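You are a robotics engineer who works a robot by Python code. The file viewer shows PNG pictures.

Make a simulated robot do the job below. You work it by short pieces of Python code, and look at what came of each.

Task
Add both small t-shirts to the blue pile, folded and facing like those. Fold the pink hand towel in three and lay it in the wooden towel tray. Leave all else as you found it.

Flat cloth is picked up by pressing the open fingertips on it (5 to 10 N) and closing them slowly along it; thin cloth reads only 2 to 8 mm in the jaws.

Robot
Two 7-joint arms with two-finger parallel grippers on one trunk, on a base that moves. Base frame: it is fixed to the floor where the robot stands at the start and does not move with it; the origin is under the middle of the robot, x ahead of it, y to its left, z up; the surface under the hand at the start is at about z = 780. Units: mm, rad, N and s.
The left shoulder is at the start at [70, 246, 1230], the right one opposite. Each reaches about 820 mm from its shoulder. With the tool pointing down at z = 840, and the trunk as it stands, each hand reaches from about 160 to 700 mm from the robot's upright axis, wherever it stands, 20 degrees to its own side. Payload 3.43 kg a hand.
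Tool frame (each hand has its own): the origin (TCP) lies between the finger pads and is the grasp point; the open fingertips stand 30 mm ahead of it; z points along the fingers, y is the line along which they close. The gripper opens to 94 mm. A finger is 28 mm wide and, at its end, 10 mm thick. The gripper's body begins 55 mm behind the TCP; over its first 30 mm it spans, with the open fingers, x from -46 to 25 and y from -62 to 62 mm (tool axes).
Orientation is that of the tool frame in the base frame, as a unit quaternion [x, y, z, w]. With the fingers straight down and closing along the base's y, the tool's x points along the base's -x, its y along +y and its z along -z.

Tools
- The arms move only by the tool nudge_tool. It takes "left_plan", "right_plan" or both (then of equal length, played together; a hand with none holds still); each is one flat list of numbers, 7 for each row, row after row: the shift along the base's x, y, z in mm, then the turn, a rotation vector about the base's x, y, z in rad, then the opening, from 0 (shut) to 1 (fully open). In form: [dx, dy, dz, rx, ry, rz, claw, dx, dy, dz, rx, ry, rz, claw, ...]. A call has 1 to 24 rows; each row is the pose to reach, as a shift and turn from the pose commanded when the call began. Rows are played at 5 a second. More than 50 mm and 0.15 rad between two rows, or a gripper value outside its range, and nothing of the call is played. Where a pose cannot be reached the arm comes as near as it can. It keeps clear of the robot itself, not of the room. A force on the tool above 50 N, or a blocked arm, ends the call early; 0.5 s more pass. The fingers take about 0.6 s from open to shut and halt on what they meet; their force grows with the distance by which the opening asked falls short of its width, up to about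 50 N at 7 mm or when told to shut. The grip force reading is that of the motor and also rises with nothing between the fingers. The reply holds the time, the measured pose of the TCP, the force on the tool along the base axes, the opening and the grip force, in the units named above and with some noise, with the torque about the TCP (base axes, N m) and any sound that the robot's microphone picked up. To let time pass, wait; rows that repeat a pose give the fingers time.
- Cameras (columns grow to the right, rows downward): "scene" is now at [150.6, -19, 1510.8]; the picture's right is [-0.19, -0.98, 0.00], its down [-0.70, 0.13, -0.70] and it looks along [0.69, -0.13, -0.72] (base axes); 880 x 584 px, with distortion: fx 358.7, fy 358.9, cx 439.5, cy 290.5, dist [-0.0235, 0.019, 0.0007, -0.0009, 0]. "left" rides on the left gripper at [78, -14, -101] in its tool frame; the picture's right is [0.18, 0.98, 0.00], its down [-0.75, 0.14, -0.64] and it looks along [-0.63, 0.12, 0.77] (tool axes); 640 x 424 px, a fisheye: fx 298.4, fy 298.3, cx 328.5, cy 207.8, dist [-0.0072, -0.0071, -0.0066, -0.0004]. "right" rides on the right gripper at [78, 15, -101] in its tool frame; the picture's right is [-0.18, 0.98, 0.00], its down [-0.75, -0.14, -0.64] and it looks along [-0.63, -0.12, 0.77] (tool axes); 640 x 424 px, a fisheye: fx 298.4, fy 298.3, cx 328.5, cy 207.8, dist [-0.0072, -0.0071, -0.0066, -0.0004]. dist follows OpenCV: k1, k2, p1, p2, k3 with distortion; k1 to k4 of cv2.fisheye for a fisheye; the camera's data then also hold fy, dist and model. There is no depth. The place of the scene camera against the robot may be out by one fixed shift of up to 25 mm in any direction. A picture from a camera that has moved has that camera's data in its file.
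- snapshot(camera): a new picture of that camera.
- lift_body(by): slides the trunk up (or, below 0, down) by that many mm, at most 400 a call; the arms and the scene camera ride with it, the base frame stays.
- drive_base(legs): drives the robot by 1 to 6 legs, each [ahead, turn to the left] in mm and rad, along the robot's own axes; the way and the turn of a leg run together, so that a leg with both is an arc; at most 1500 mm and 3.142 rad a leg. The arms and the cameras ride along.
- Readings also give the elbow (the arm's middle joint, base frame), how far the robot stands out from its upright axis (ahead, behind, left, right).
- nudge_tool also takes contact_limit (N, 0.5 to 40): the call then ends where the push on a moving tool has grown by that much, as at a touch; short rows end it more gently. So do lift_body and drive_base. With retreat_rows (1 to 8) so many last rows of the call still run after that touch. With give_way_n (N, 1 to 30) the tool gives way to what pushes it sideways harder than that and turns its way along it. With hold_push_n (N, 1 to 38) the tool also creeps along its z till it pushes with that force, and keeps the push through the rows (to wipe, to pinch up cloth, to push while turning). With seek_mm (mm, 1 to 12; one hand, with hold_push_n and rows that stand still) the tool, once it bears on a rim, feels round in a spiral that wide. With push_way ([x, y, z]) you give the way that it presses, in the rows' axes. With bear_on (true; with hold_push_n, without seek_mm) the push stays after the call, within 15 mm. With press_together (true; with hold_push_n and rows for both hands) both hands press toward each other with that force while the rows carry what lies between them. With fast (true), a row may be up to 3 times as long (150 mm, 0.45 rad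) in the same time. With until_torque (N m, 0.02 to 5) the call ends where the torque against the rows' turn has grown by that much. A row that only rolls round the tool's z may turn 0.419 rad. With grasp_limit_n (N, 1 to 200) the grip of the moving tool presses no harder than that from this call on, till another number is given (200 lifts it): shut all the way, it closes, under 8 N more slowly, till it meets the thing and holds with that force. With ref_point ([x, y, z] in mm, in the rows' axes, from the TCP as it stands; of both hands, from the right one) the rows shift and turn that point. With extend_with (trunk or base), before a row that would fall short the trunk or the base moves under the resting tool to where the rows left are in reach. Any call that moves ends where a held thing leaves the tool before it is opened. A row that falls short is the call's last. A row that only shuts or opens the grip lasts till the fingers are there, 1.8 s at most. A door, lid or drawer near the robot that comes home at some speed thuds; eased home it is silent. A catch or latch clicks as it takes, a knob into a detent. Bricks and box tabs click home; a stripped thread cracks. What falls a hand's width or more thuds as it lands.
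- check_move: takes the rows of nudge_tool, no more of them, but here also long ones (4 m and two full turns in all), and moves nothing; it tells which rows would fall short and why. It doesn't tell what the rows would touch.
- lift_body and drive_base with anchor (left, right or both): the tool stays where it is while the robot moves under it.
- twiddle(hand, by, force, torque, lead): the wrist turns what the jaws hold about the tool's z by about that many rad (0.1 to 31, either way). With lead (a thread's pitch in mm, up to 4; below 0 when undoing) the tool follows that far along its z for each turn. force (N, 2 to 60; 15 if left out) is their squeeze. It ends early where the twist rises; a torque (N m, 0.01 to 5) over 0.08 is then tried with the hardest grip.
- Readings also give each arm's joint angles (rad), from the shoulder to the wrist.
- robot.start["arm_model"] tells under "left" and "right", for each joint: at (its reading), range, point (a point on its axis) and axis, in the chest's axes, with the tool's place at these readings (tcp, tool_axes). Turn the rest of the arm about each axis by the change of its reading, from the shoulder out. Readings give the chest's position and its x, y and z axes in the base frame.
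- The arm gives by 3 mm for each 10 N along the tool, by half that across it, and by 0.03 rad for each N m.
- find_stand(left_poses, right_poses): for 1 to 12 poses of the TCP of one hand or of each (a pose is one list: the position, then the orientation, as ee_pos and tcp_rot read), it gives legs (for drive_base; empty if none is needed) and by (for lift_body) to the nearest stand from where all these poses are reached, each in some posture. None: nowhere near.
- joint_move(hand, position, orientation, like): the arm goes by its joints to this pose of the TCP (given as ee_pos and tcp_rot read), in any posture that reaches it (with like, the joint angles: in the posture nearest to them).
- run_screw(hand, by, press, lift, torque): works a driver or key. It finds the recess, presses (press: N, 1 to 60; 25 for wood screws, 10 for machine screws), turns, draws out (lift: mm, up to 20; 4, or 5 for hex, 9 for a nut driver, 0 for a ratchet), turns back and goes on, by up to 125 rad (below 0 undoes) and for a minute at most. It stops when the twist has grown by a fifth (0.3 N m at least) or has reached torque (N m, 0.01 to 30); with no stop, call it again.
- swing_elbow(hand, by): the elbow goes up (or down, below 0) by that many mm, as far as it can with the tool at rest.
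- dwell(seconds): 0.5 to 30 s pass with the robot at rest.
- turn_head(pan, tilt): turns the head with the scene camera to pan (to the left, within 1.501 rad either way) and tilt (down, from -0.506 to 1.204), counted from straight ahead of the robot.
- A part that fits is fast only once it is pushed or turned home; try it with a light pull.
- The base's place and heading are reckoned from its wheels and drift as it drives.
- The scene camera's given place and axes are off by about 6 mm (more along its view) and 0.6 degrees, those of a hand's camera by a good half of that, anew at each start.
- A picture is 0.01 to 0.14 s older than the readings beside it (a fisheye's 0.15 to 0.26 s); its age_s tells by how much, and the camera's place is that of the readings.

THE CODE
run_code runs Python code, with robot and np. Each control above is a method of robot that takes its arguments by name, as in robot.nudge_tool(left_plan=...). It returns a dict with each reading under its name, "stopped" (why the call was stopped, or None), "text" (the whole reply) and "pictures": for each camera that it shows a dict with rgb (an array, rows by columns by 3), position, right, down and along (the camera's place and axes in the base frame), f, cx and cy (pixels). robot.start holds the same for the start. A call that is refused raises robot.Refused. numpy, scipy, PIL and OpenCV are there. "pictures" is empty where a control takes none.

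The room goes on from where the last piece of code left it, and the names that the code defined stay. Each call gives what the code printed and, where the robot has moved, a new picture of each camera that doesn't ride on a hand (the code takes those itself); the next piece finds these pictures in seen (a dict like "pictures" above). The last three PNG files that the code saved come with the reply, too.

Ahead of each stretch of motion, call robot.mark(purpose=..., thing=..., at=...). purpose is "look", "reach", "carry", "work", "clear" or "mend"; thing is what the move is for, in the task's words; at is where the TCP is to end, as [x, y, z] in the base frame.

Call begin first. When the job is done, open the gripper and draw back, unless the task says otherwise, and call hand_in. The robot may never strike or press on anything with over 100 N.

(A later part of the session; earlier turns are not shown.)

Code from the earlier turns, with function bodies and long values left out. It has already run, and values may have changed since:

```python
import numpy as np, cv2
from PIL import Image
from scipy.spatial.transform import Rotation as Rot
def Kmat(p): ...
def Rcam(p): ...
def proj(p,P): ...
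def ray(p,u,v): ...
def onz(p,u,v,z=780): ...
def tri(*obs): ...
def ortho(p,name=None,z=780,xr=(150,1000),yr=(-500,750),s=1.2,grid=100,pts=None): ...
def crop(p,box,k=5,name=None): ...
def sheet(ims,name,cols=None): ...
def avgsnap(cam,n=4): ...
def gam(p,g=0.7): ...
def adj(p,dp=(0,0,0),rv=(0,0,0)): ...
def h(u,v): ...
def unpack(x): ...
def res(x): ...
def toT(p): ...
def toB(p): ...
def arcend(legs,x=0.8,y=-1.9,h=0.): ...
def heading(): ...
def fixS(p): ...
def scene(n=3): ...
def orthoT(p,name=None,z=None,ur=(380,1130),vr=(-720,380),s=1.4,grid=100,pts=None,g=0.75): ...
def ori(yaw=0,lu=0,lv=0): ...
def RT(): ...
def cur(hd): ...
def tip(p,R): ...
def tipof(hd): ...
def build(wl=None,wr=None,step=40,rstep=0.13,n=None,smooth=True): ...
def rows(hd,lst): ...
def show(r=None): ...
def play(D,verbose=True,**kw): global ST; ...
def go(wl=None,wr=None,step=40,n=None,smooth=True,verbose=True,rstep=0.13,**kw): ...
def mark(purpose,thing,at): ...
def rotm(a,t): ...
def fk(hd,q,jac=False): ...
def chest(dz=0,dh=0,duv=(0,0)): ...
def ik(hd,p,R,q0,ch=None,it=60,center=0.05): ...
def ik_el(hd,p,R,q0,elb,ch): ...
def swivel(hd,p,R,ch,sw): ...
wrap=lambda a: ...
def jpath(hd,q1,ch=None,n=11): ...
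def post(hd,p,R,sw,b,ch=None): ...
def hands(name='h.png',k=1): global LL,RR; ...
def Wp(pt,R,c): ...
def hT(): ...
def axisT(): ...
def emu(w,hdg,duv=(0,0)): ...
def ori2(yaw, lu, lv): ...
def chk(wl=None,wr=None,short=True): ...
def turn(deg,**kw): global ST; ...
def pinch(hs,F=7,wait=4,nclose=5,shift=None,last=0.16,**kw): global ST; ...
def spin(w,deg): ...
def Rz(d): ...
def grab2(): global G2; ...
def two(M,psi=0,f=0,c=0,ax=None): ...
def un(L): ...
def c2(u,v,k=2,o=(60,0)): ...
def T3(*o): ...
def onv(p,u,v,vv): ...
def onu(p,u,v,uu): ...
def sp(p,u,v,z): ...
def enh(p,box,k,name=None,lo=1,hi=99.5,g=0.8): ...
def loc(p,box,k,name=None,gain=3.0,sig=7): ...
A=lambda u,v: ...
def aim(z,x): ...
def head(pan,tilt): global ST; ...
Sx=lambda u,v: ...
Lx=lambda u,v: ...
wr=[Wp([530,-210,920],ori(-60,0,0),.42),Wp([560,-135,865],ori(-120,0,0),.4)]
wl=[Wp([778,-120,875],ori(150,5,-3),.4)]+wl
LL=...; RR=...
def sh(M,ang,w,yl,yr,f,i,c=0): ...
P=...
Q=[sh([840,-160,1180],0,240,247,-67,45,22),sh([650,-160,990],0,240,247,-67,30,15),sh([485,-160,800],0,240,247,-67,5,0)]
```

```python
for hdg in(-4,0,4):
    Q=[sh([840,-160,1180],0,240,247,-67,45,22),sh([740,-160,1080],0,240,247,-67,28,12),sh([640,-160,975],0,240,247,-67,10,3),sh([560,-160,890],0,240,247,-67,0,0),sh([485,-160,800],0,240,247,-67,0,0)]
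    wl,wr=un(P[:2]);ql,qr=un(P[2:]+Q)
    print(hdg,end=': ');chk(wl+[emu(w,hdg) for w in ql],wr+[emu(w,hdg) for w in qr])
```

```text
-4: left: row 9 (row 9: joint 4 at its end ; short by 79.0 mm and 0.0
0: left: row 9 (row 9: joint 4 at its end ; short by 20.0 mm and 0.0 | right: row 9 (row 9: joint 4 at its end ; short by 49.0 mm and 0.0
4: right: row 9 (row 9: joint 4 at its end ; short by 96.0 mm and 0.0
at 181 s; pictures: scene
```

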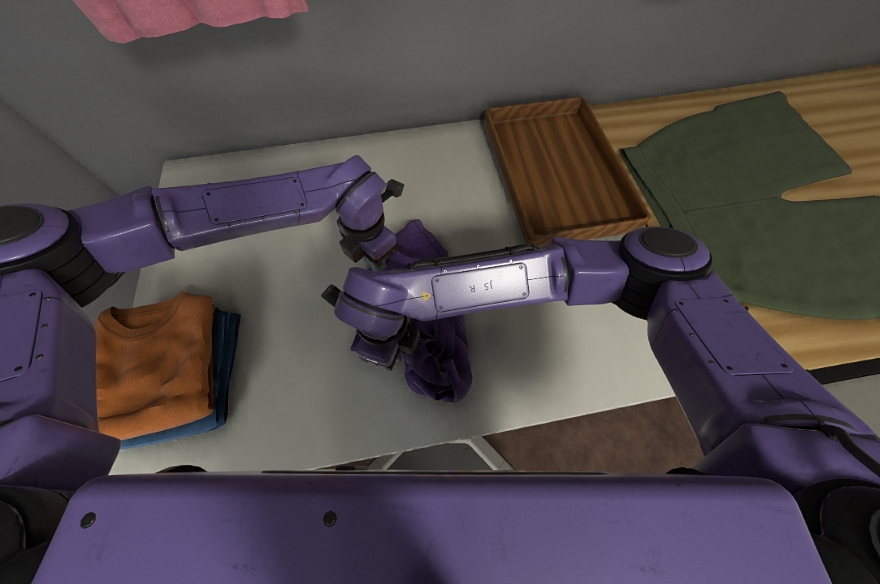

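```python
def emz(w,hdg,dz): a=emu(w,hdg);return (a[0]-[0,0,dz],a[1],a[2])
P=[sh([660,-90,1010],-55,212,172,-100,10,8),sh([700,-135,1150],-22,232,215,-85,30,20),sh([735,-155,1255],0,240,247,-67,42,22)]
Q=[sh([840,-155,1180],0,240,247,-67,42,22),sh([740,-155,1080],0,240,247,-67,28,12),sh([640,-155,975],0,240,247,-67,10,3),sh([560,-155,890],0,240,247,-67,0,0),sh([485,-155,800],0,240,247,-67,0,0)]
ql,qr=un(P+Q)
if chk([emz(w,0,100) for w in ql],[emz(w,0,100) for w in qr]):
    mark('work','purple t-shirt',[715,-40,1270])
    ST=robot.lift_body(by=100);turn(11)
    if chk(ql,qr):
        go(*un(P),step=35,rstep=0.13);head(0.0,0.85)
        hands();S=scene(6)
        enh(S,(200,30,700,480),3,'a.png',hi=97)
```

```text
every row is in reach
heading -0.1 [ 240. -150.    0.] None
every row is in reach
left tcp [ 715.5  -27.6 1275.6] tip [ 734.9  -38.3 1255.3] z [ 0.65 -0.35 -0.68] F [ 0.1 -7.9 -1. ] open 4.4 grip 10.0 elb [ 488.  324. 1257.] q [1.65 0.99 2.08 2.21 0.9  1.66 1.91]
right tcp [ 714.2 -283.3 1275.1] tip [ 733.7 -272.6 1254.9] z [ 0.65  0.35 -0.67] F [-0.1  9.5 -0.7] open 3.6 grip 49.6 elb [ 473. -635. 1271.] q [ 1.75  1.05  1.97  2.22  0.98  1.57 -1.22]
t 188.6 stopped None chest z 1229.2
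["left joints allow a turn about the tool's z of: [5.061, -1.396]", "right joints allow a turn about the tool's z of: [4.538, -1.745]"]
at 191 s; pictures: scene, h.png, a.png
```

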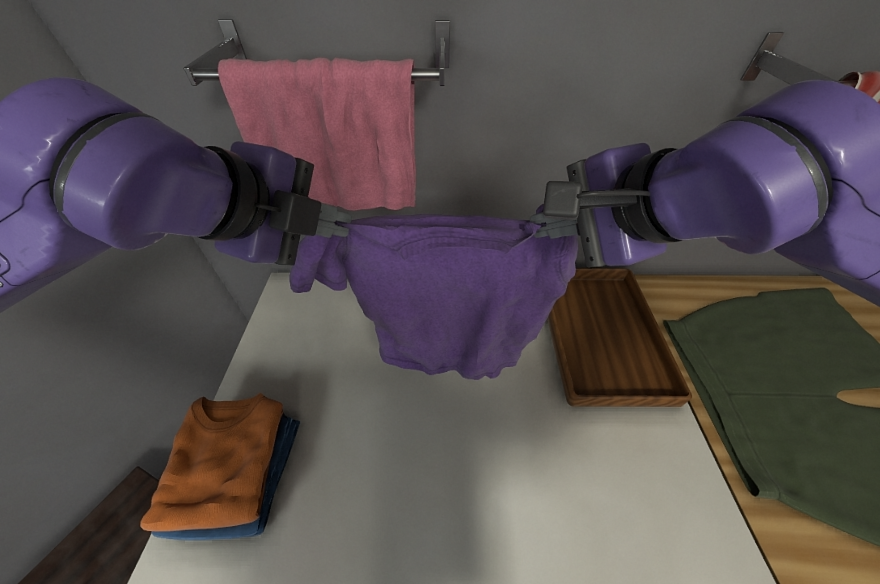

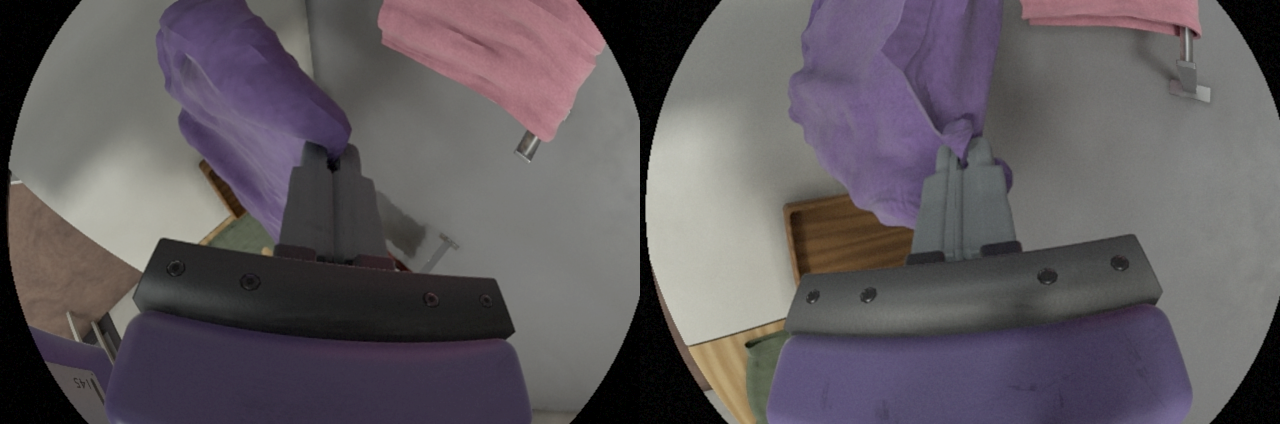

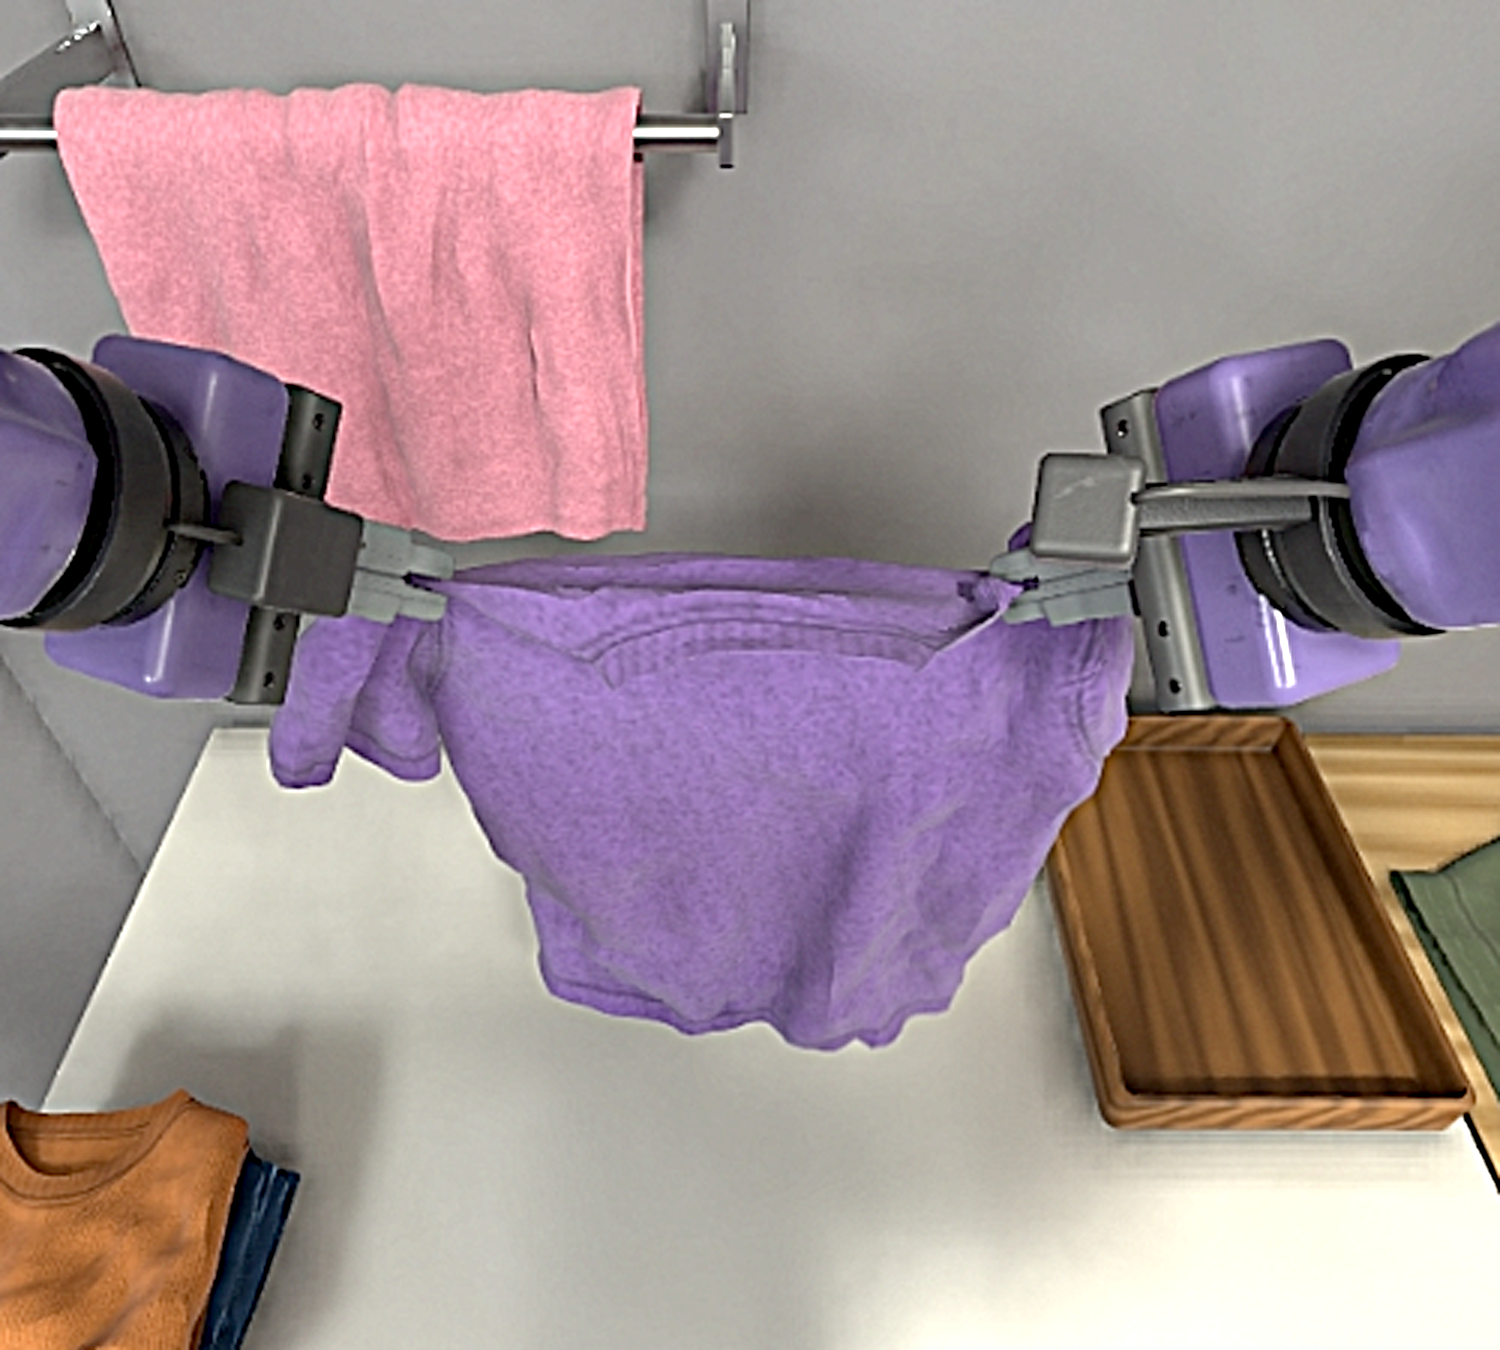

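```python
for px in((383,361),(440,373),(478,378),(516,366)):
    print([onu(S,*px,uu) for uu in(700,735)])
print('L hem corner',T3((S,383,361),(RR,790-640,110)))
for fe in(45,35,25):
    Q=[sh([880,-155,1215],0,224,250,-70,45,20),sh([875,-155,1165],0,224,250,-70,45,20),sh([770,-155,1085],0,224,250,-70,45,15),sh([650,-155,965],0,224,250,-70,fe,12),sh([560,-155,875],0,224,250,-70,fe,10),sh([495,-155,800],0,224,250,-70,fe,10)]
    print(fe,end=': ');chk(*un(Q))
```

```text
[array([700., -60., 998.]), array([735., -49., 938.])]
[array([ 700., -153.,  958.]), array([ 735., -153.,  894.])]
[array([ 700., -219.,  940.]), array([ 735., -227.,  874.])]
[array([ 700., -279.,  982.]), array([ 735., -294.,  920.])]
L hem corner (array([ 618., -171., 1208.]), [83.1, 149.2])
45: left: row 4, 5, 6 (row 4: joint 4 at its end ; short by 51.0 mm and 0.017 | right: row 4, 5, 6 (row 4: joint 4 at its end ; short by 54.0 mm and 0.017
35: left: row 4, 5, 6 (row 4: joint 4 at its end ; short by 8.0 mm and 0.0 | right: row 4, 5, 6 (row 4: joint 4 at its end ; short by 11.0 mm and 0.017
25: left: row 5, 6 (row 5: joint 4 at its end ; short by 64.0 mm and 0.017 | right: row 5, 6 (row 5: joint 4 at its end ; short by 73.0 mm and 0.017
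at 191 s; pictures: scene
```

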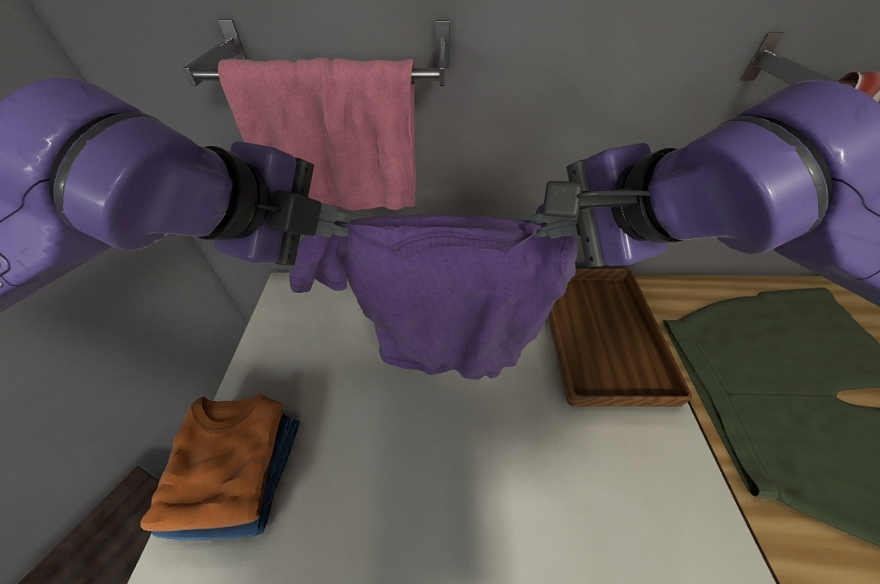

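```python
w=224
Q=[sh([860,-155,1205],0,w,250,-70,45,20),sh([855,-155,1148],0,w,250,-70,42,18),sh([760,-155,1078],0,w,250,-70,35,10),sh([640,-155,962],0,w,250,-70,20,0),sh([550,-155,872],0,w,250,-70,10,-4),sh([492,-155,828],0,w,250,-70,8,-6),sh([503,-155,794],0,w,250,-70,8,-6)]
mark('work','purple t-shirt',[500,-43,824])
if chk(*un(Q)):
    go(*un(Q),step=[35,25,40,42,42,30,14],rstep=0.13);head(0.0,1.12)
    hands();S=scene(6)
    orthoT(S,'a.png',ur=(400,980),vr=(-450,150),s=2.2,grid=50,z=786,g=0.55)
```

```text
every row is in reach
left tcp [499.7 -45.8 824.7] tip [504.  -42.5 795.2] z [ 0.14  0.11 -0.98] F [ 0.1 -5.4  0.4] open 4.4 grip 10.7 elb [ 518.  254. 1102.] q [1.07 0.67 1.19 2.29 0.11 1.81 2.45]
right tcp [ 500.3 -264.8  825. ] tip [ 504.7 -267.9  795.5] z [ 0.15 -0.1  -0.98] F [0.1 6.6 0.6] open 3.6 grip 49.8 elb [ 525. -559. 1118.] q [ 1.15  0.68  1.11  2.3   0.16  1.74 -0.62]
t 195.9 stopped None chest z 1229.1
["left joints allow a turn about the tool's z of: [5.061, -1.92]", "right joints allow a turn about the tool's z of: [5.061, -3.665]"]
at 198 s; pictures: scene, h.png, a.png
```

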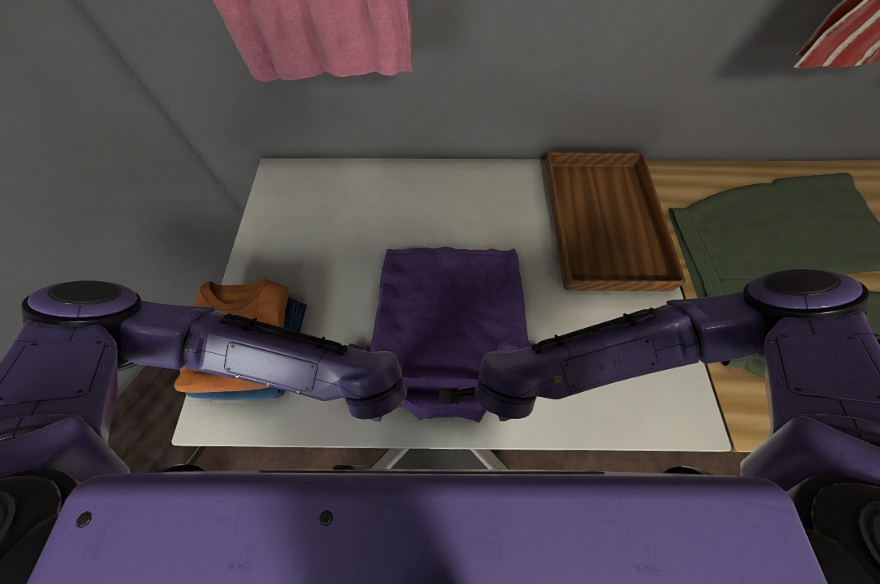

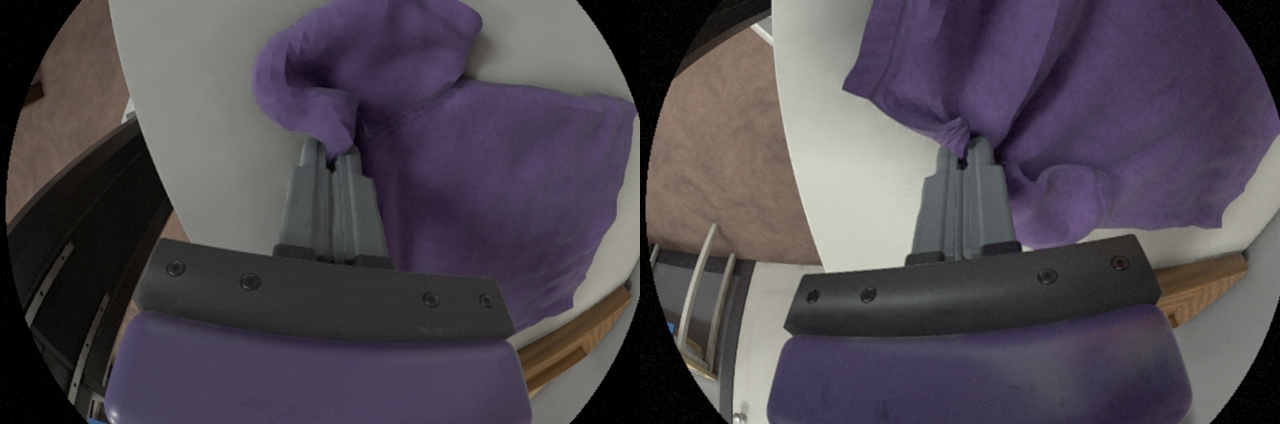

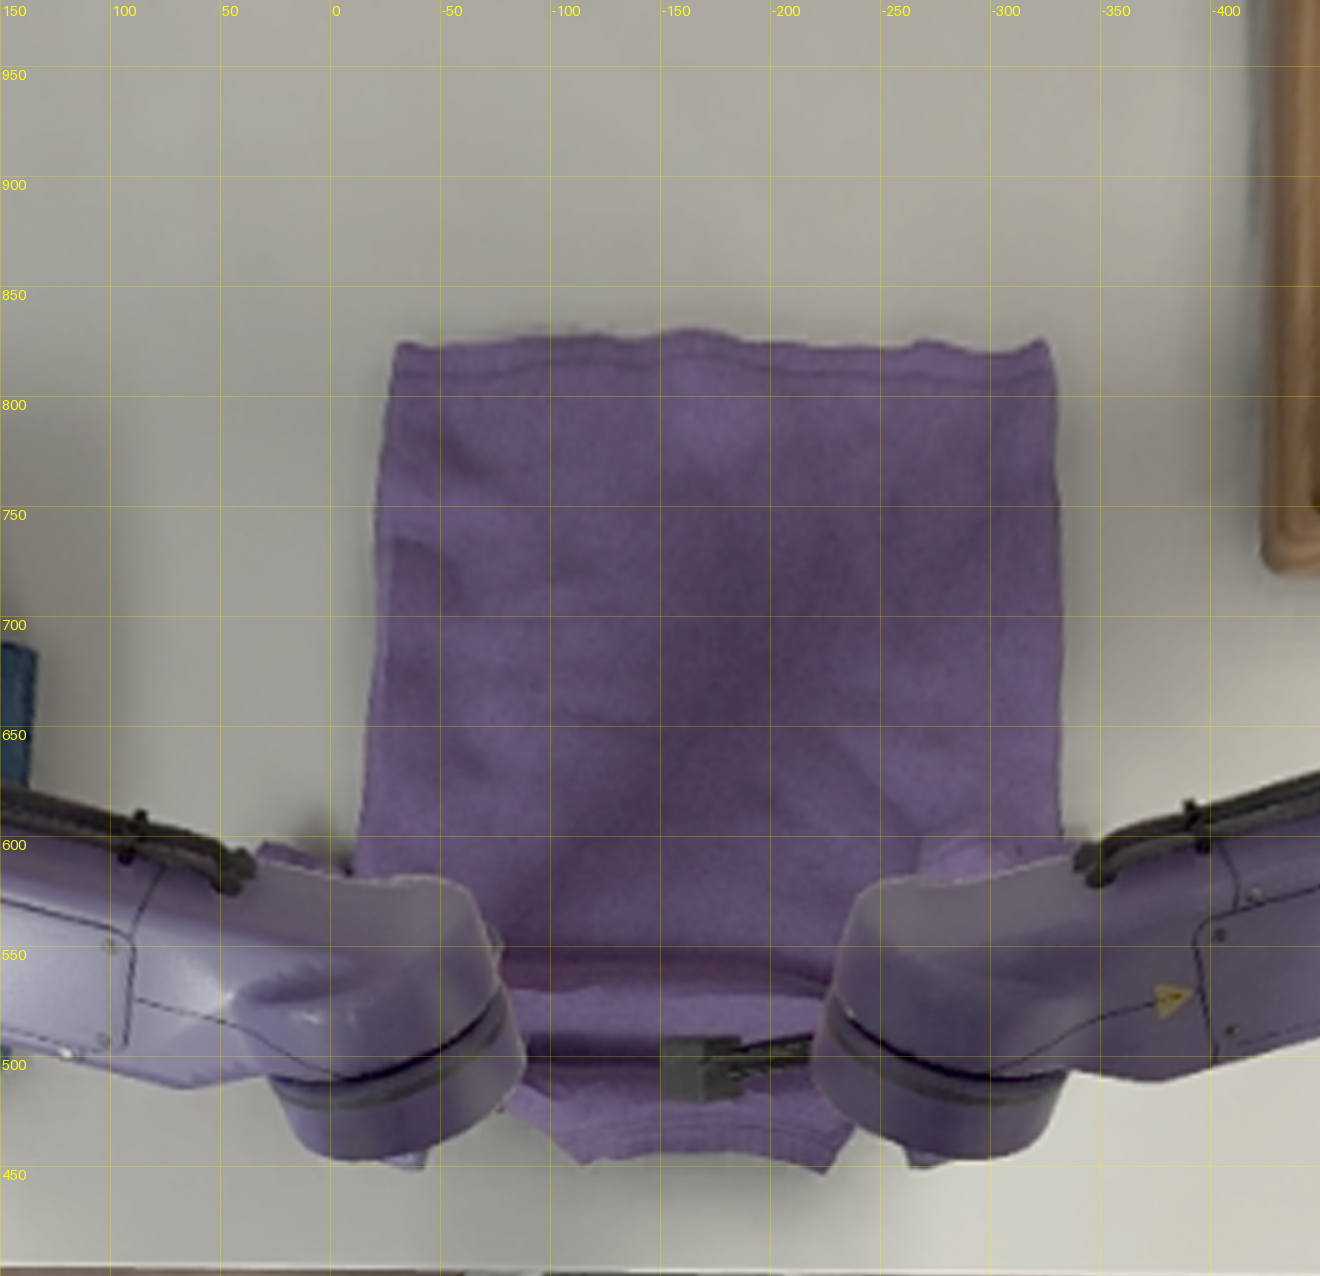

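```python
mark('clear','purple t-shirt',[480,20,900])
Q=[sh([497,-155,791],0,w-4,252,-72,4,-5,.25),sh([480,-155,789],0,w-4,255,-75,-2,-5,.3),sh([458,-155,789],0,w-4,255,-75,-8,-5,.3),sh([462,-155,830],0,w+20,250,-70,-8,-5,.35),sh([560,-165,900],0,w+260,215,-35,-8,0,.38)]
if chk(*un(Q)):
    go(*un(Q),step=[10,10,10,25,40],n=[2,None,None,None,None],rstep=0.13)
    hands();S=scene(6)
    orthoT(S,'a.png',ur=(400,900),vr=(-450,150),s=2.4,grid=50,z=786,g=0.55)
```

```text
every row is in reach
left tcp [564.   79.2 928.3] tip [559.8  79.3 898.6] z [-0.14  0.   -0.99] F [-0.8  0.4  0.4] open 36.0 grip 0.0 elb [ 428.  360. 1203.] q [1.4  1.24 1.35 2.33 0.88 1.68 1.21]
right tcp [ 564.4 -409.5  928.8] tip [ 560.3 -409.7  899.1] z [-0.14 -0.01 -0.99] F [ 0.5  0.1 -0.7] open 34.4 grip 0.0 elb [ 406. -672. 1215.] q [ 1.52  1.32  1.23  2.34  0.91  1.65 -2.  ]
t 201.1 stopped None chest z 1229.4
["left joints allow a turn about the tool's z of: [4.363, -1.92]", "right joints allow a turn about the tool's z of: [5.061, -1.047]"]
at 201 s; pictures: scene, h.png, a.png
```

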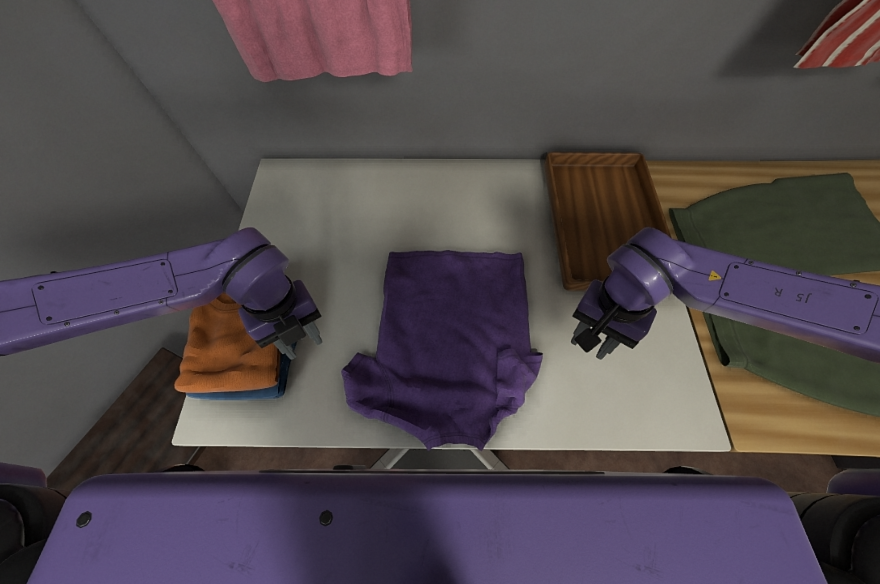

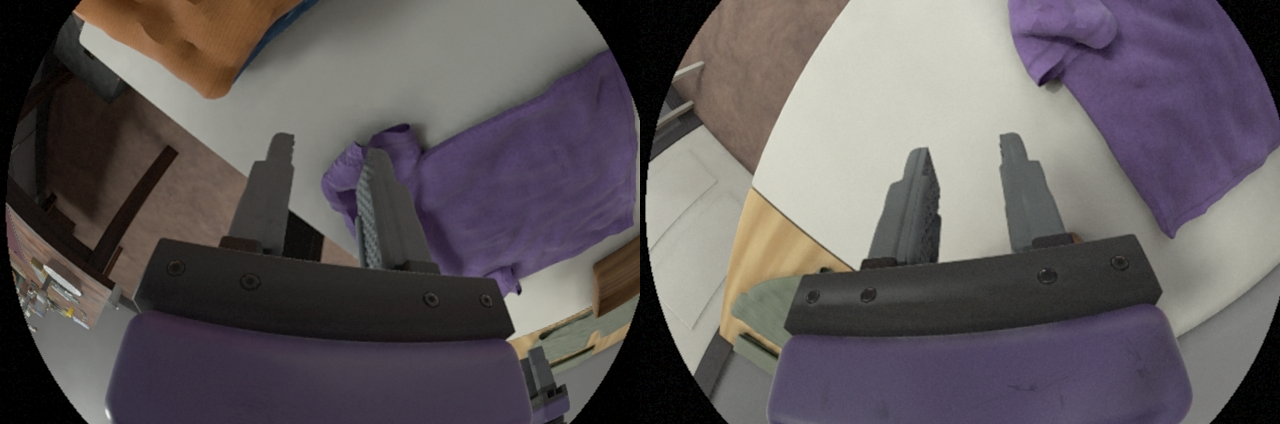

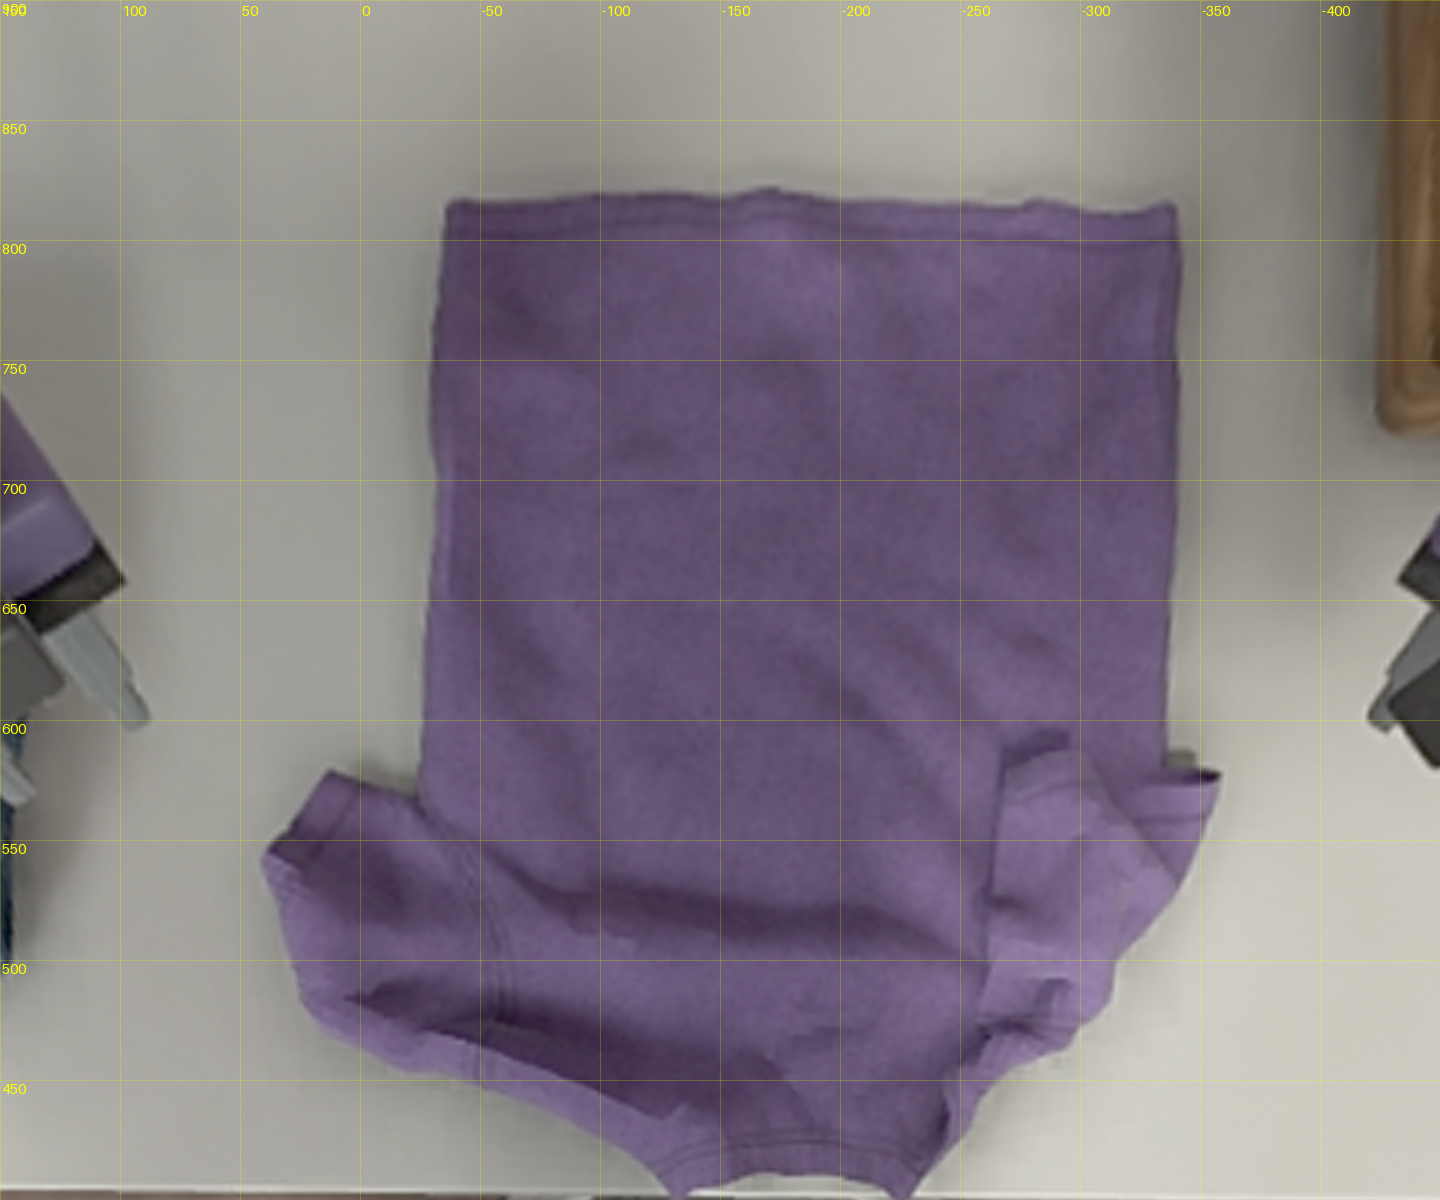

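```python
mark('reach','purple t-shirt',[570,-278,880])
wl=[Wp([575,-100,890],ori(195,-3),.4),Wp([570,-278,850],ori(180,0),.42)]
wr=[Wp([690,-370,885],ori(-15,3),.38),Wp([800,-318,832],ori(0,5),.38)]
if chk(wl,wr):
    go(wl,wr,step=40,rstep=0.13)
    LL=avgsnap('left',8);RR=avgsnap('right',8)
    sheet([enh(LL,(120,0,600,270),2,hi=75),enh(RR,(120,0,600,270),2,hi=75)],'b.png',1)
    sheet([orthoT(LL,ur=(450,630),vr=(-380,-200),s=4,grid=20,z=795,g=0.5),orthoT(RR,ur=(700,880),vr=(-400,-220),s=4,grid=20,z=784,g=0.5)],'a.png')
```

```text
every row is in reach
left tcp [ 569.2 -278.   879.8] tip [ 569.3 -277.8  849.8] z [ 0.    0.01 -1.  ] F [0.4 1.4 0.2] open 39.2 grip 0.0 elb [ 583.   49. 1139.] q [ 1.27 -0.06  1.36  1.58  0.76  1.67  1.2 ]
right tcp [ 796.9 -316.8  861.7] tip [ 799.6 -316.9  831.8] z [ 0.09 -0.   -1.  ] F [ 0.2 -0.1  0. ] open 34.4 grip 0.0 elb [ 559. -537. 1176.] q [ 1.39  0.6   1.32  1.44  1.    1.35 -2.61]
t 203.9 stopped None chest z 1229.4
["left joints allow a turn about the tool's z of: [4.363, -2.618]", "right joints allow a turn about the tool's z of: [6.283, -0.349]"]
at 204 s; pictures: scene, b.png, a.png
```

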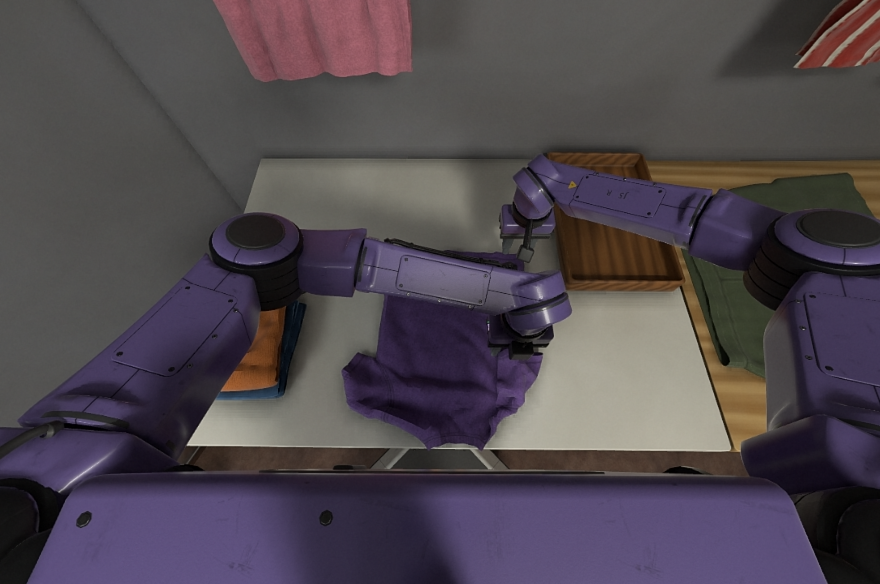

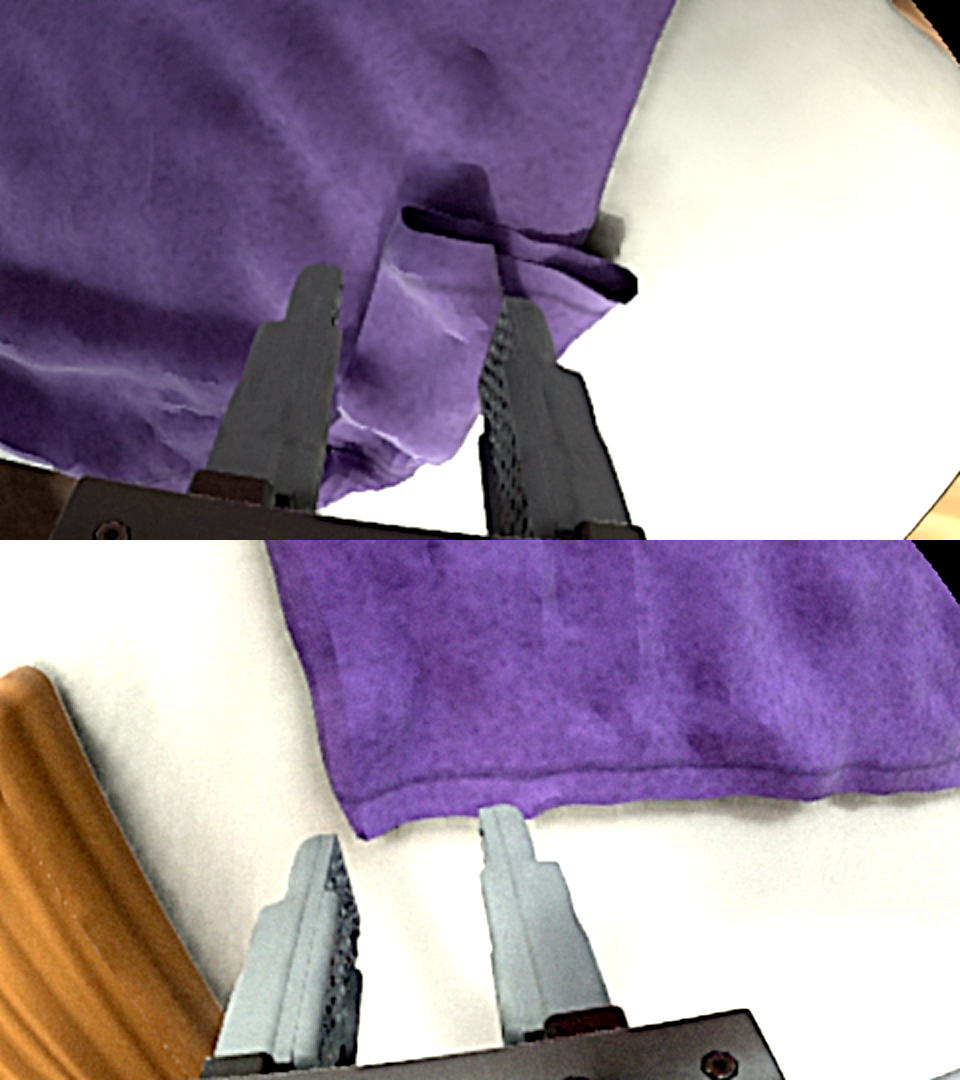

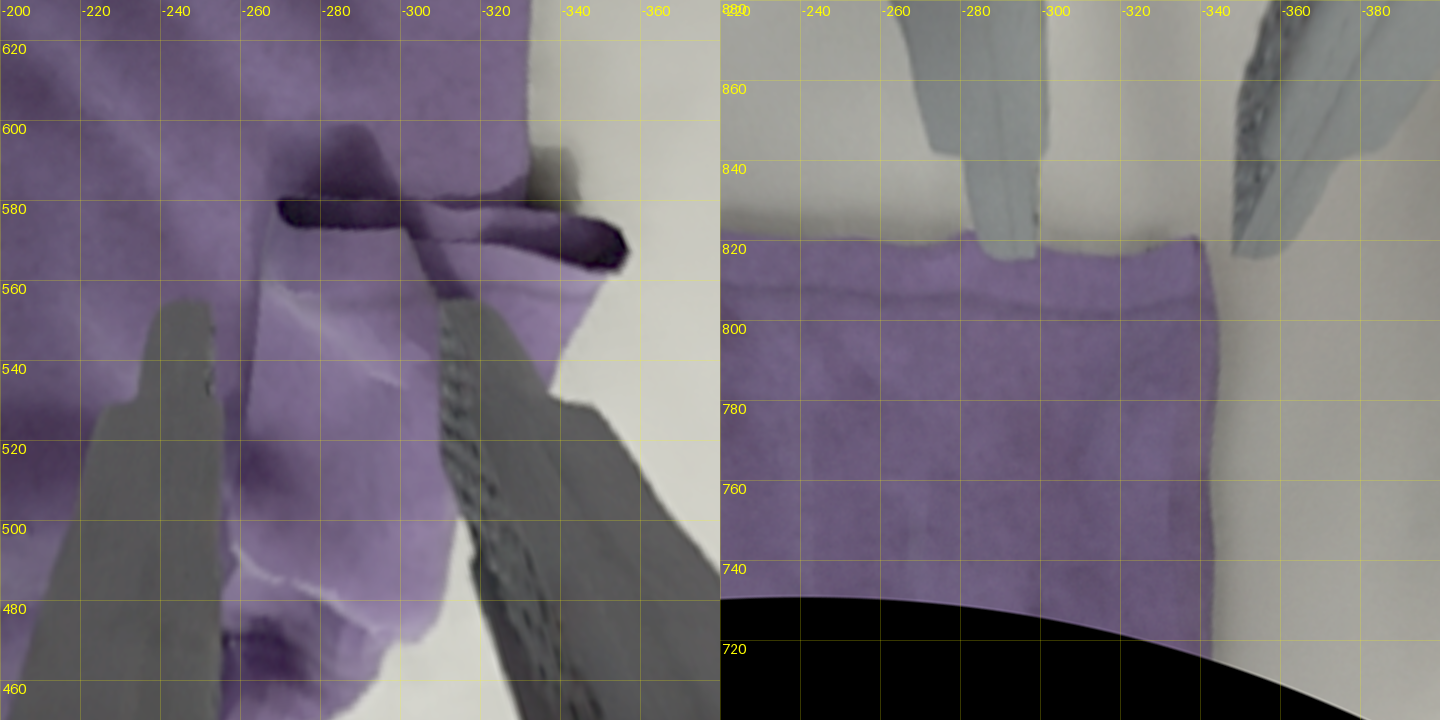

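```python
show()
```

```text
left tcp [ 569.2 -278.   879.8] tip [ 569.3 -277.8  849.8] z [ 0.    0.01 -1.  ] F [0.4 1.4 0.2] open 39.2 grip 0.0 elb [ 583.   49. 1139.] q [ 1.27 -0.06  1.36  1.58  0.76  1.67  1.2 ]
right tcp [ 796.9 -316.8  861.7] tip [ 799.6 -316.9  831.8] z [ 0.09 -0.   -1.  ] F [ 0.2 -0.1  0. ] open 34.4 grip 0.0 elb [ 559. -537. 1176.] q [ 1.39  0.6   1.32  1.44  1.    1.35 -2.61]
t 203.9 stopped None chest z 1229.4
["left joints allow a turn about the tool's z of: [4.363, -2.618]", "right joints allow a turn about the tool's z of: [6.283, -0.349]"]
at 204 s; pictures: none, as the robot has not moved
```

```python
S=scene(3)
orthoT(S,'o.png',ur=(380,900),vr=(-450,100),s=2,grid=50)
hands('h.png',1)
Image.fromarray(S['rgb']).save('s.png')
```

```text
at 204 s; pictures: o.png, h.png, s.png
```

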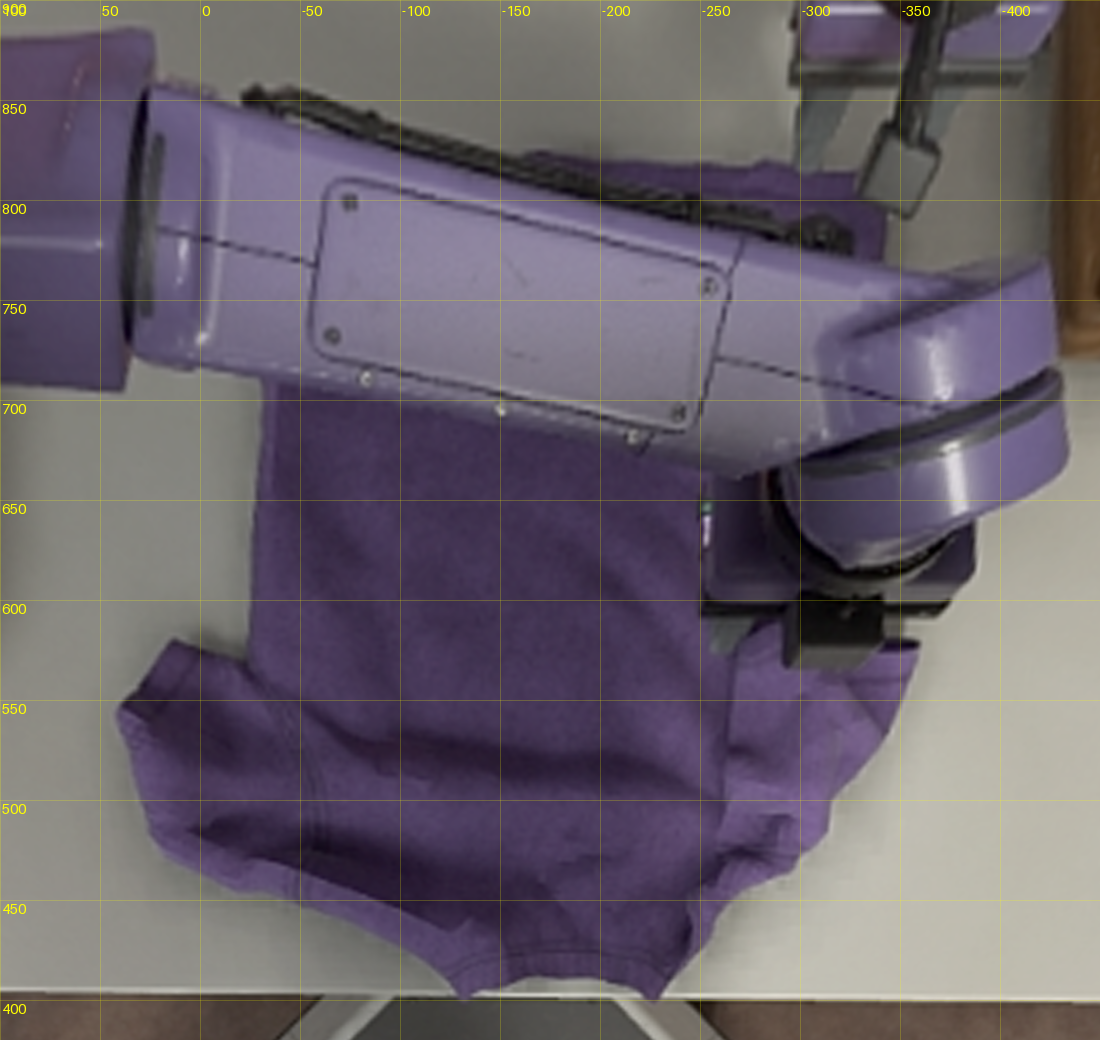

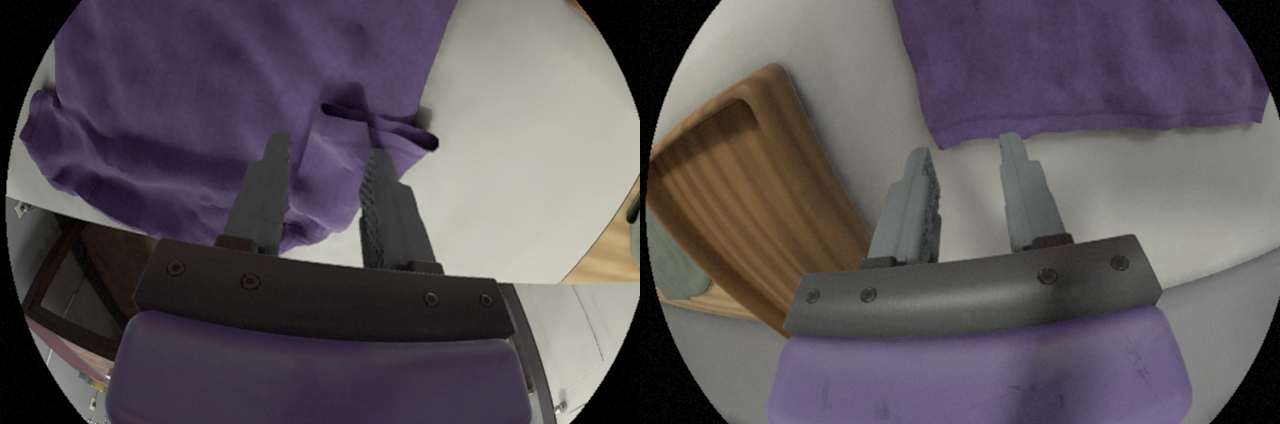

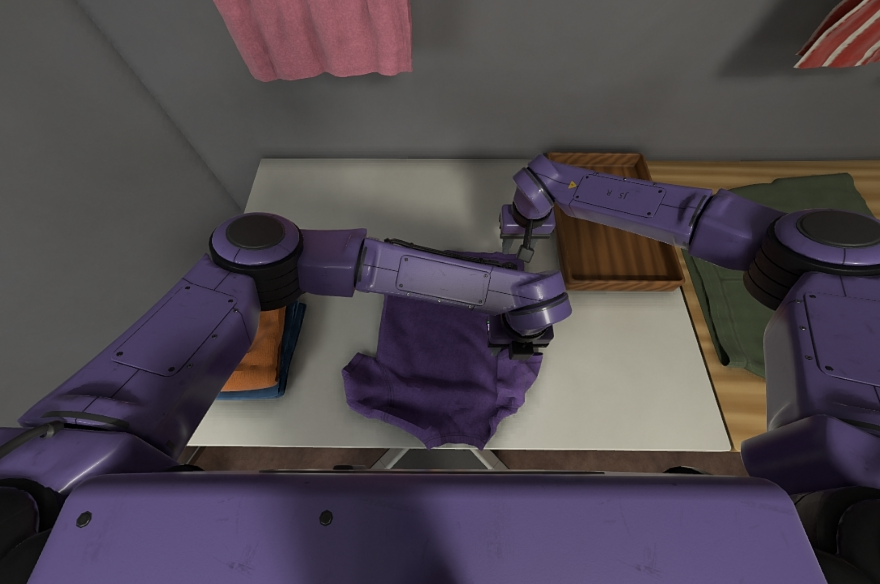

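```python
LL=avgsnap('left',4)
sheet([crop(gam(LL,0.6),(250,60,460,270),4), crop(gam(S,0.6),(460,320,565,460),6)],'h.png')
orthoT(LL,'o.png',z=790,ur=(420,660),vr=(-400,-180),s=4,grid=20,g=0.6)
orthoT(RR,'o2.png',z=783,ur=(740,860),vr=(-400,-240),s=4,grid=20,g=0.6)
```

```text
at 204 s; pictures: h.png, o.png, o2.png
```

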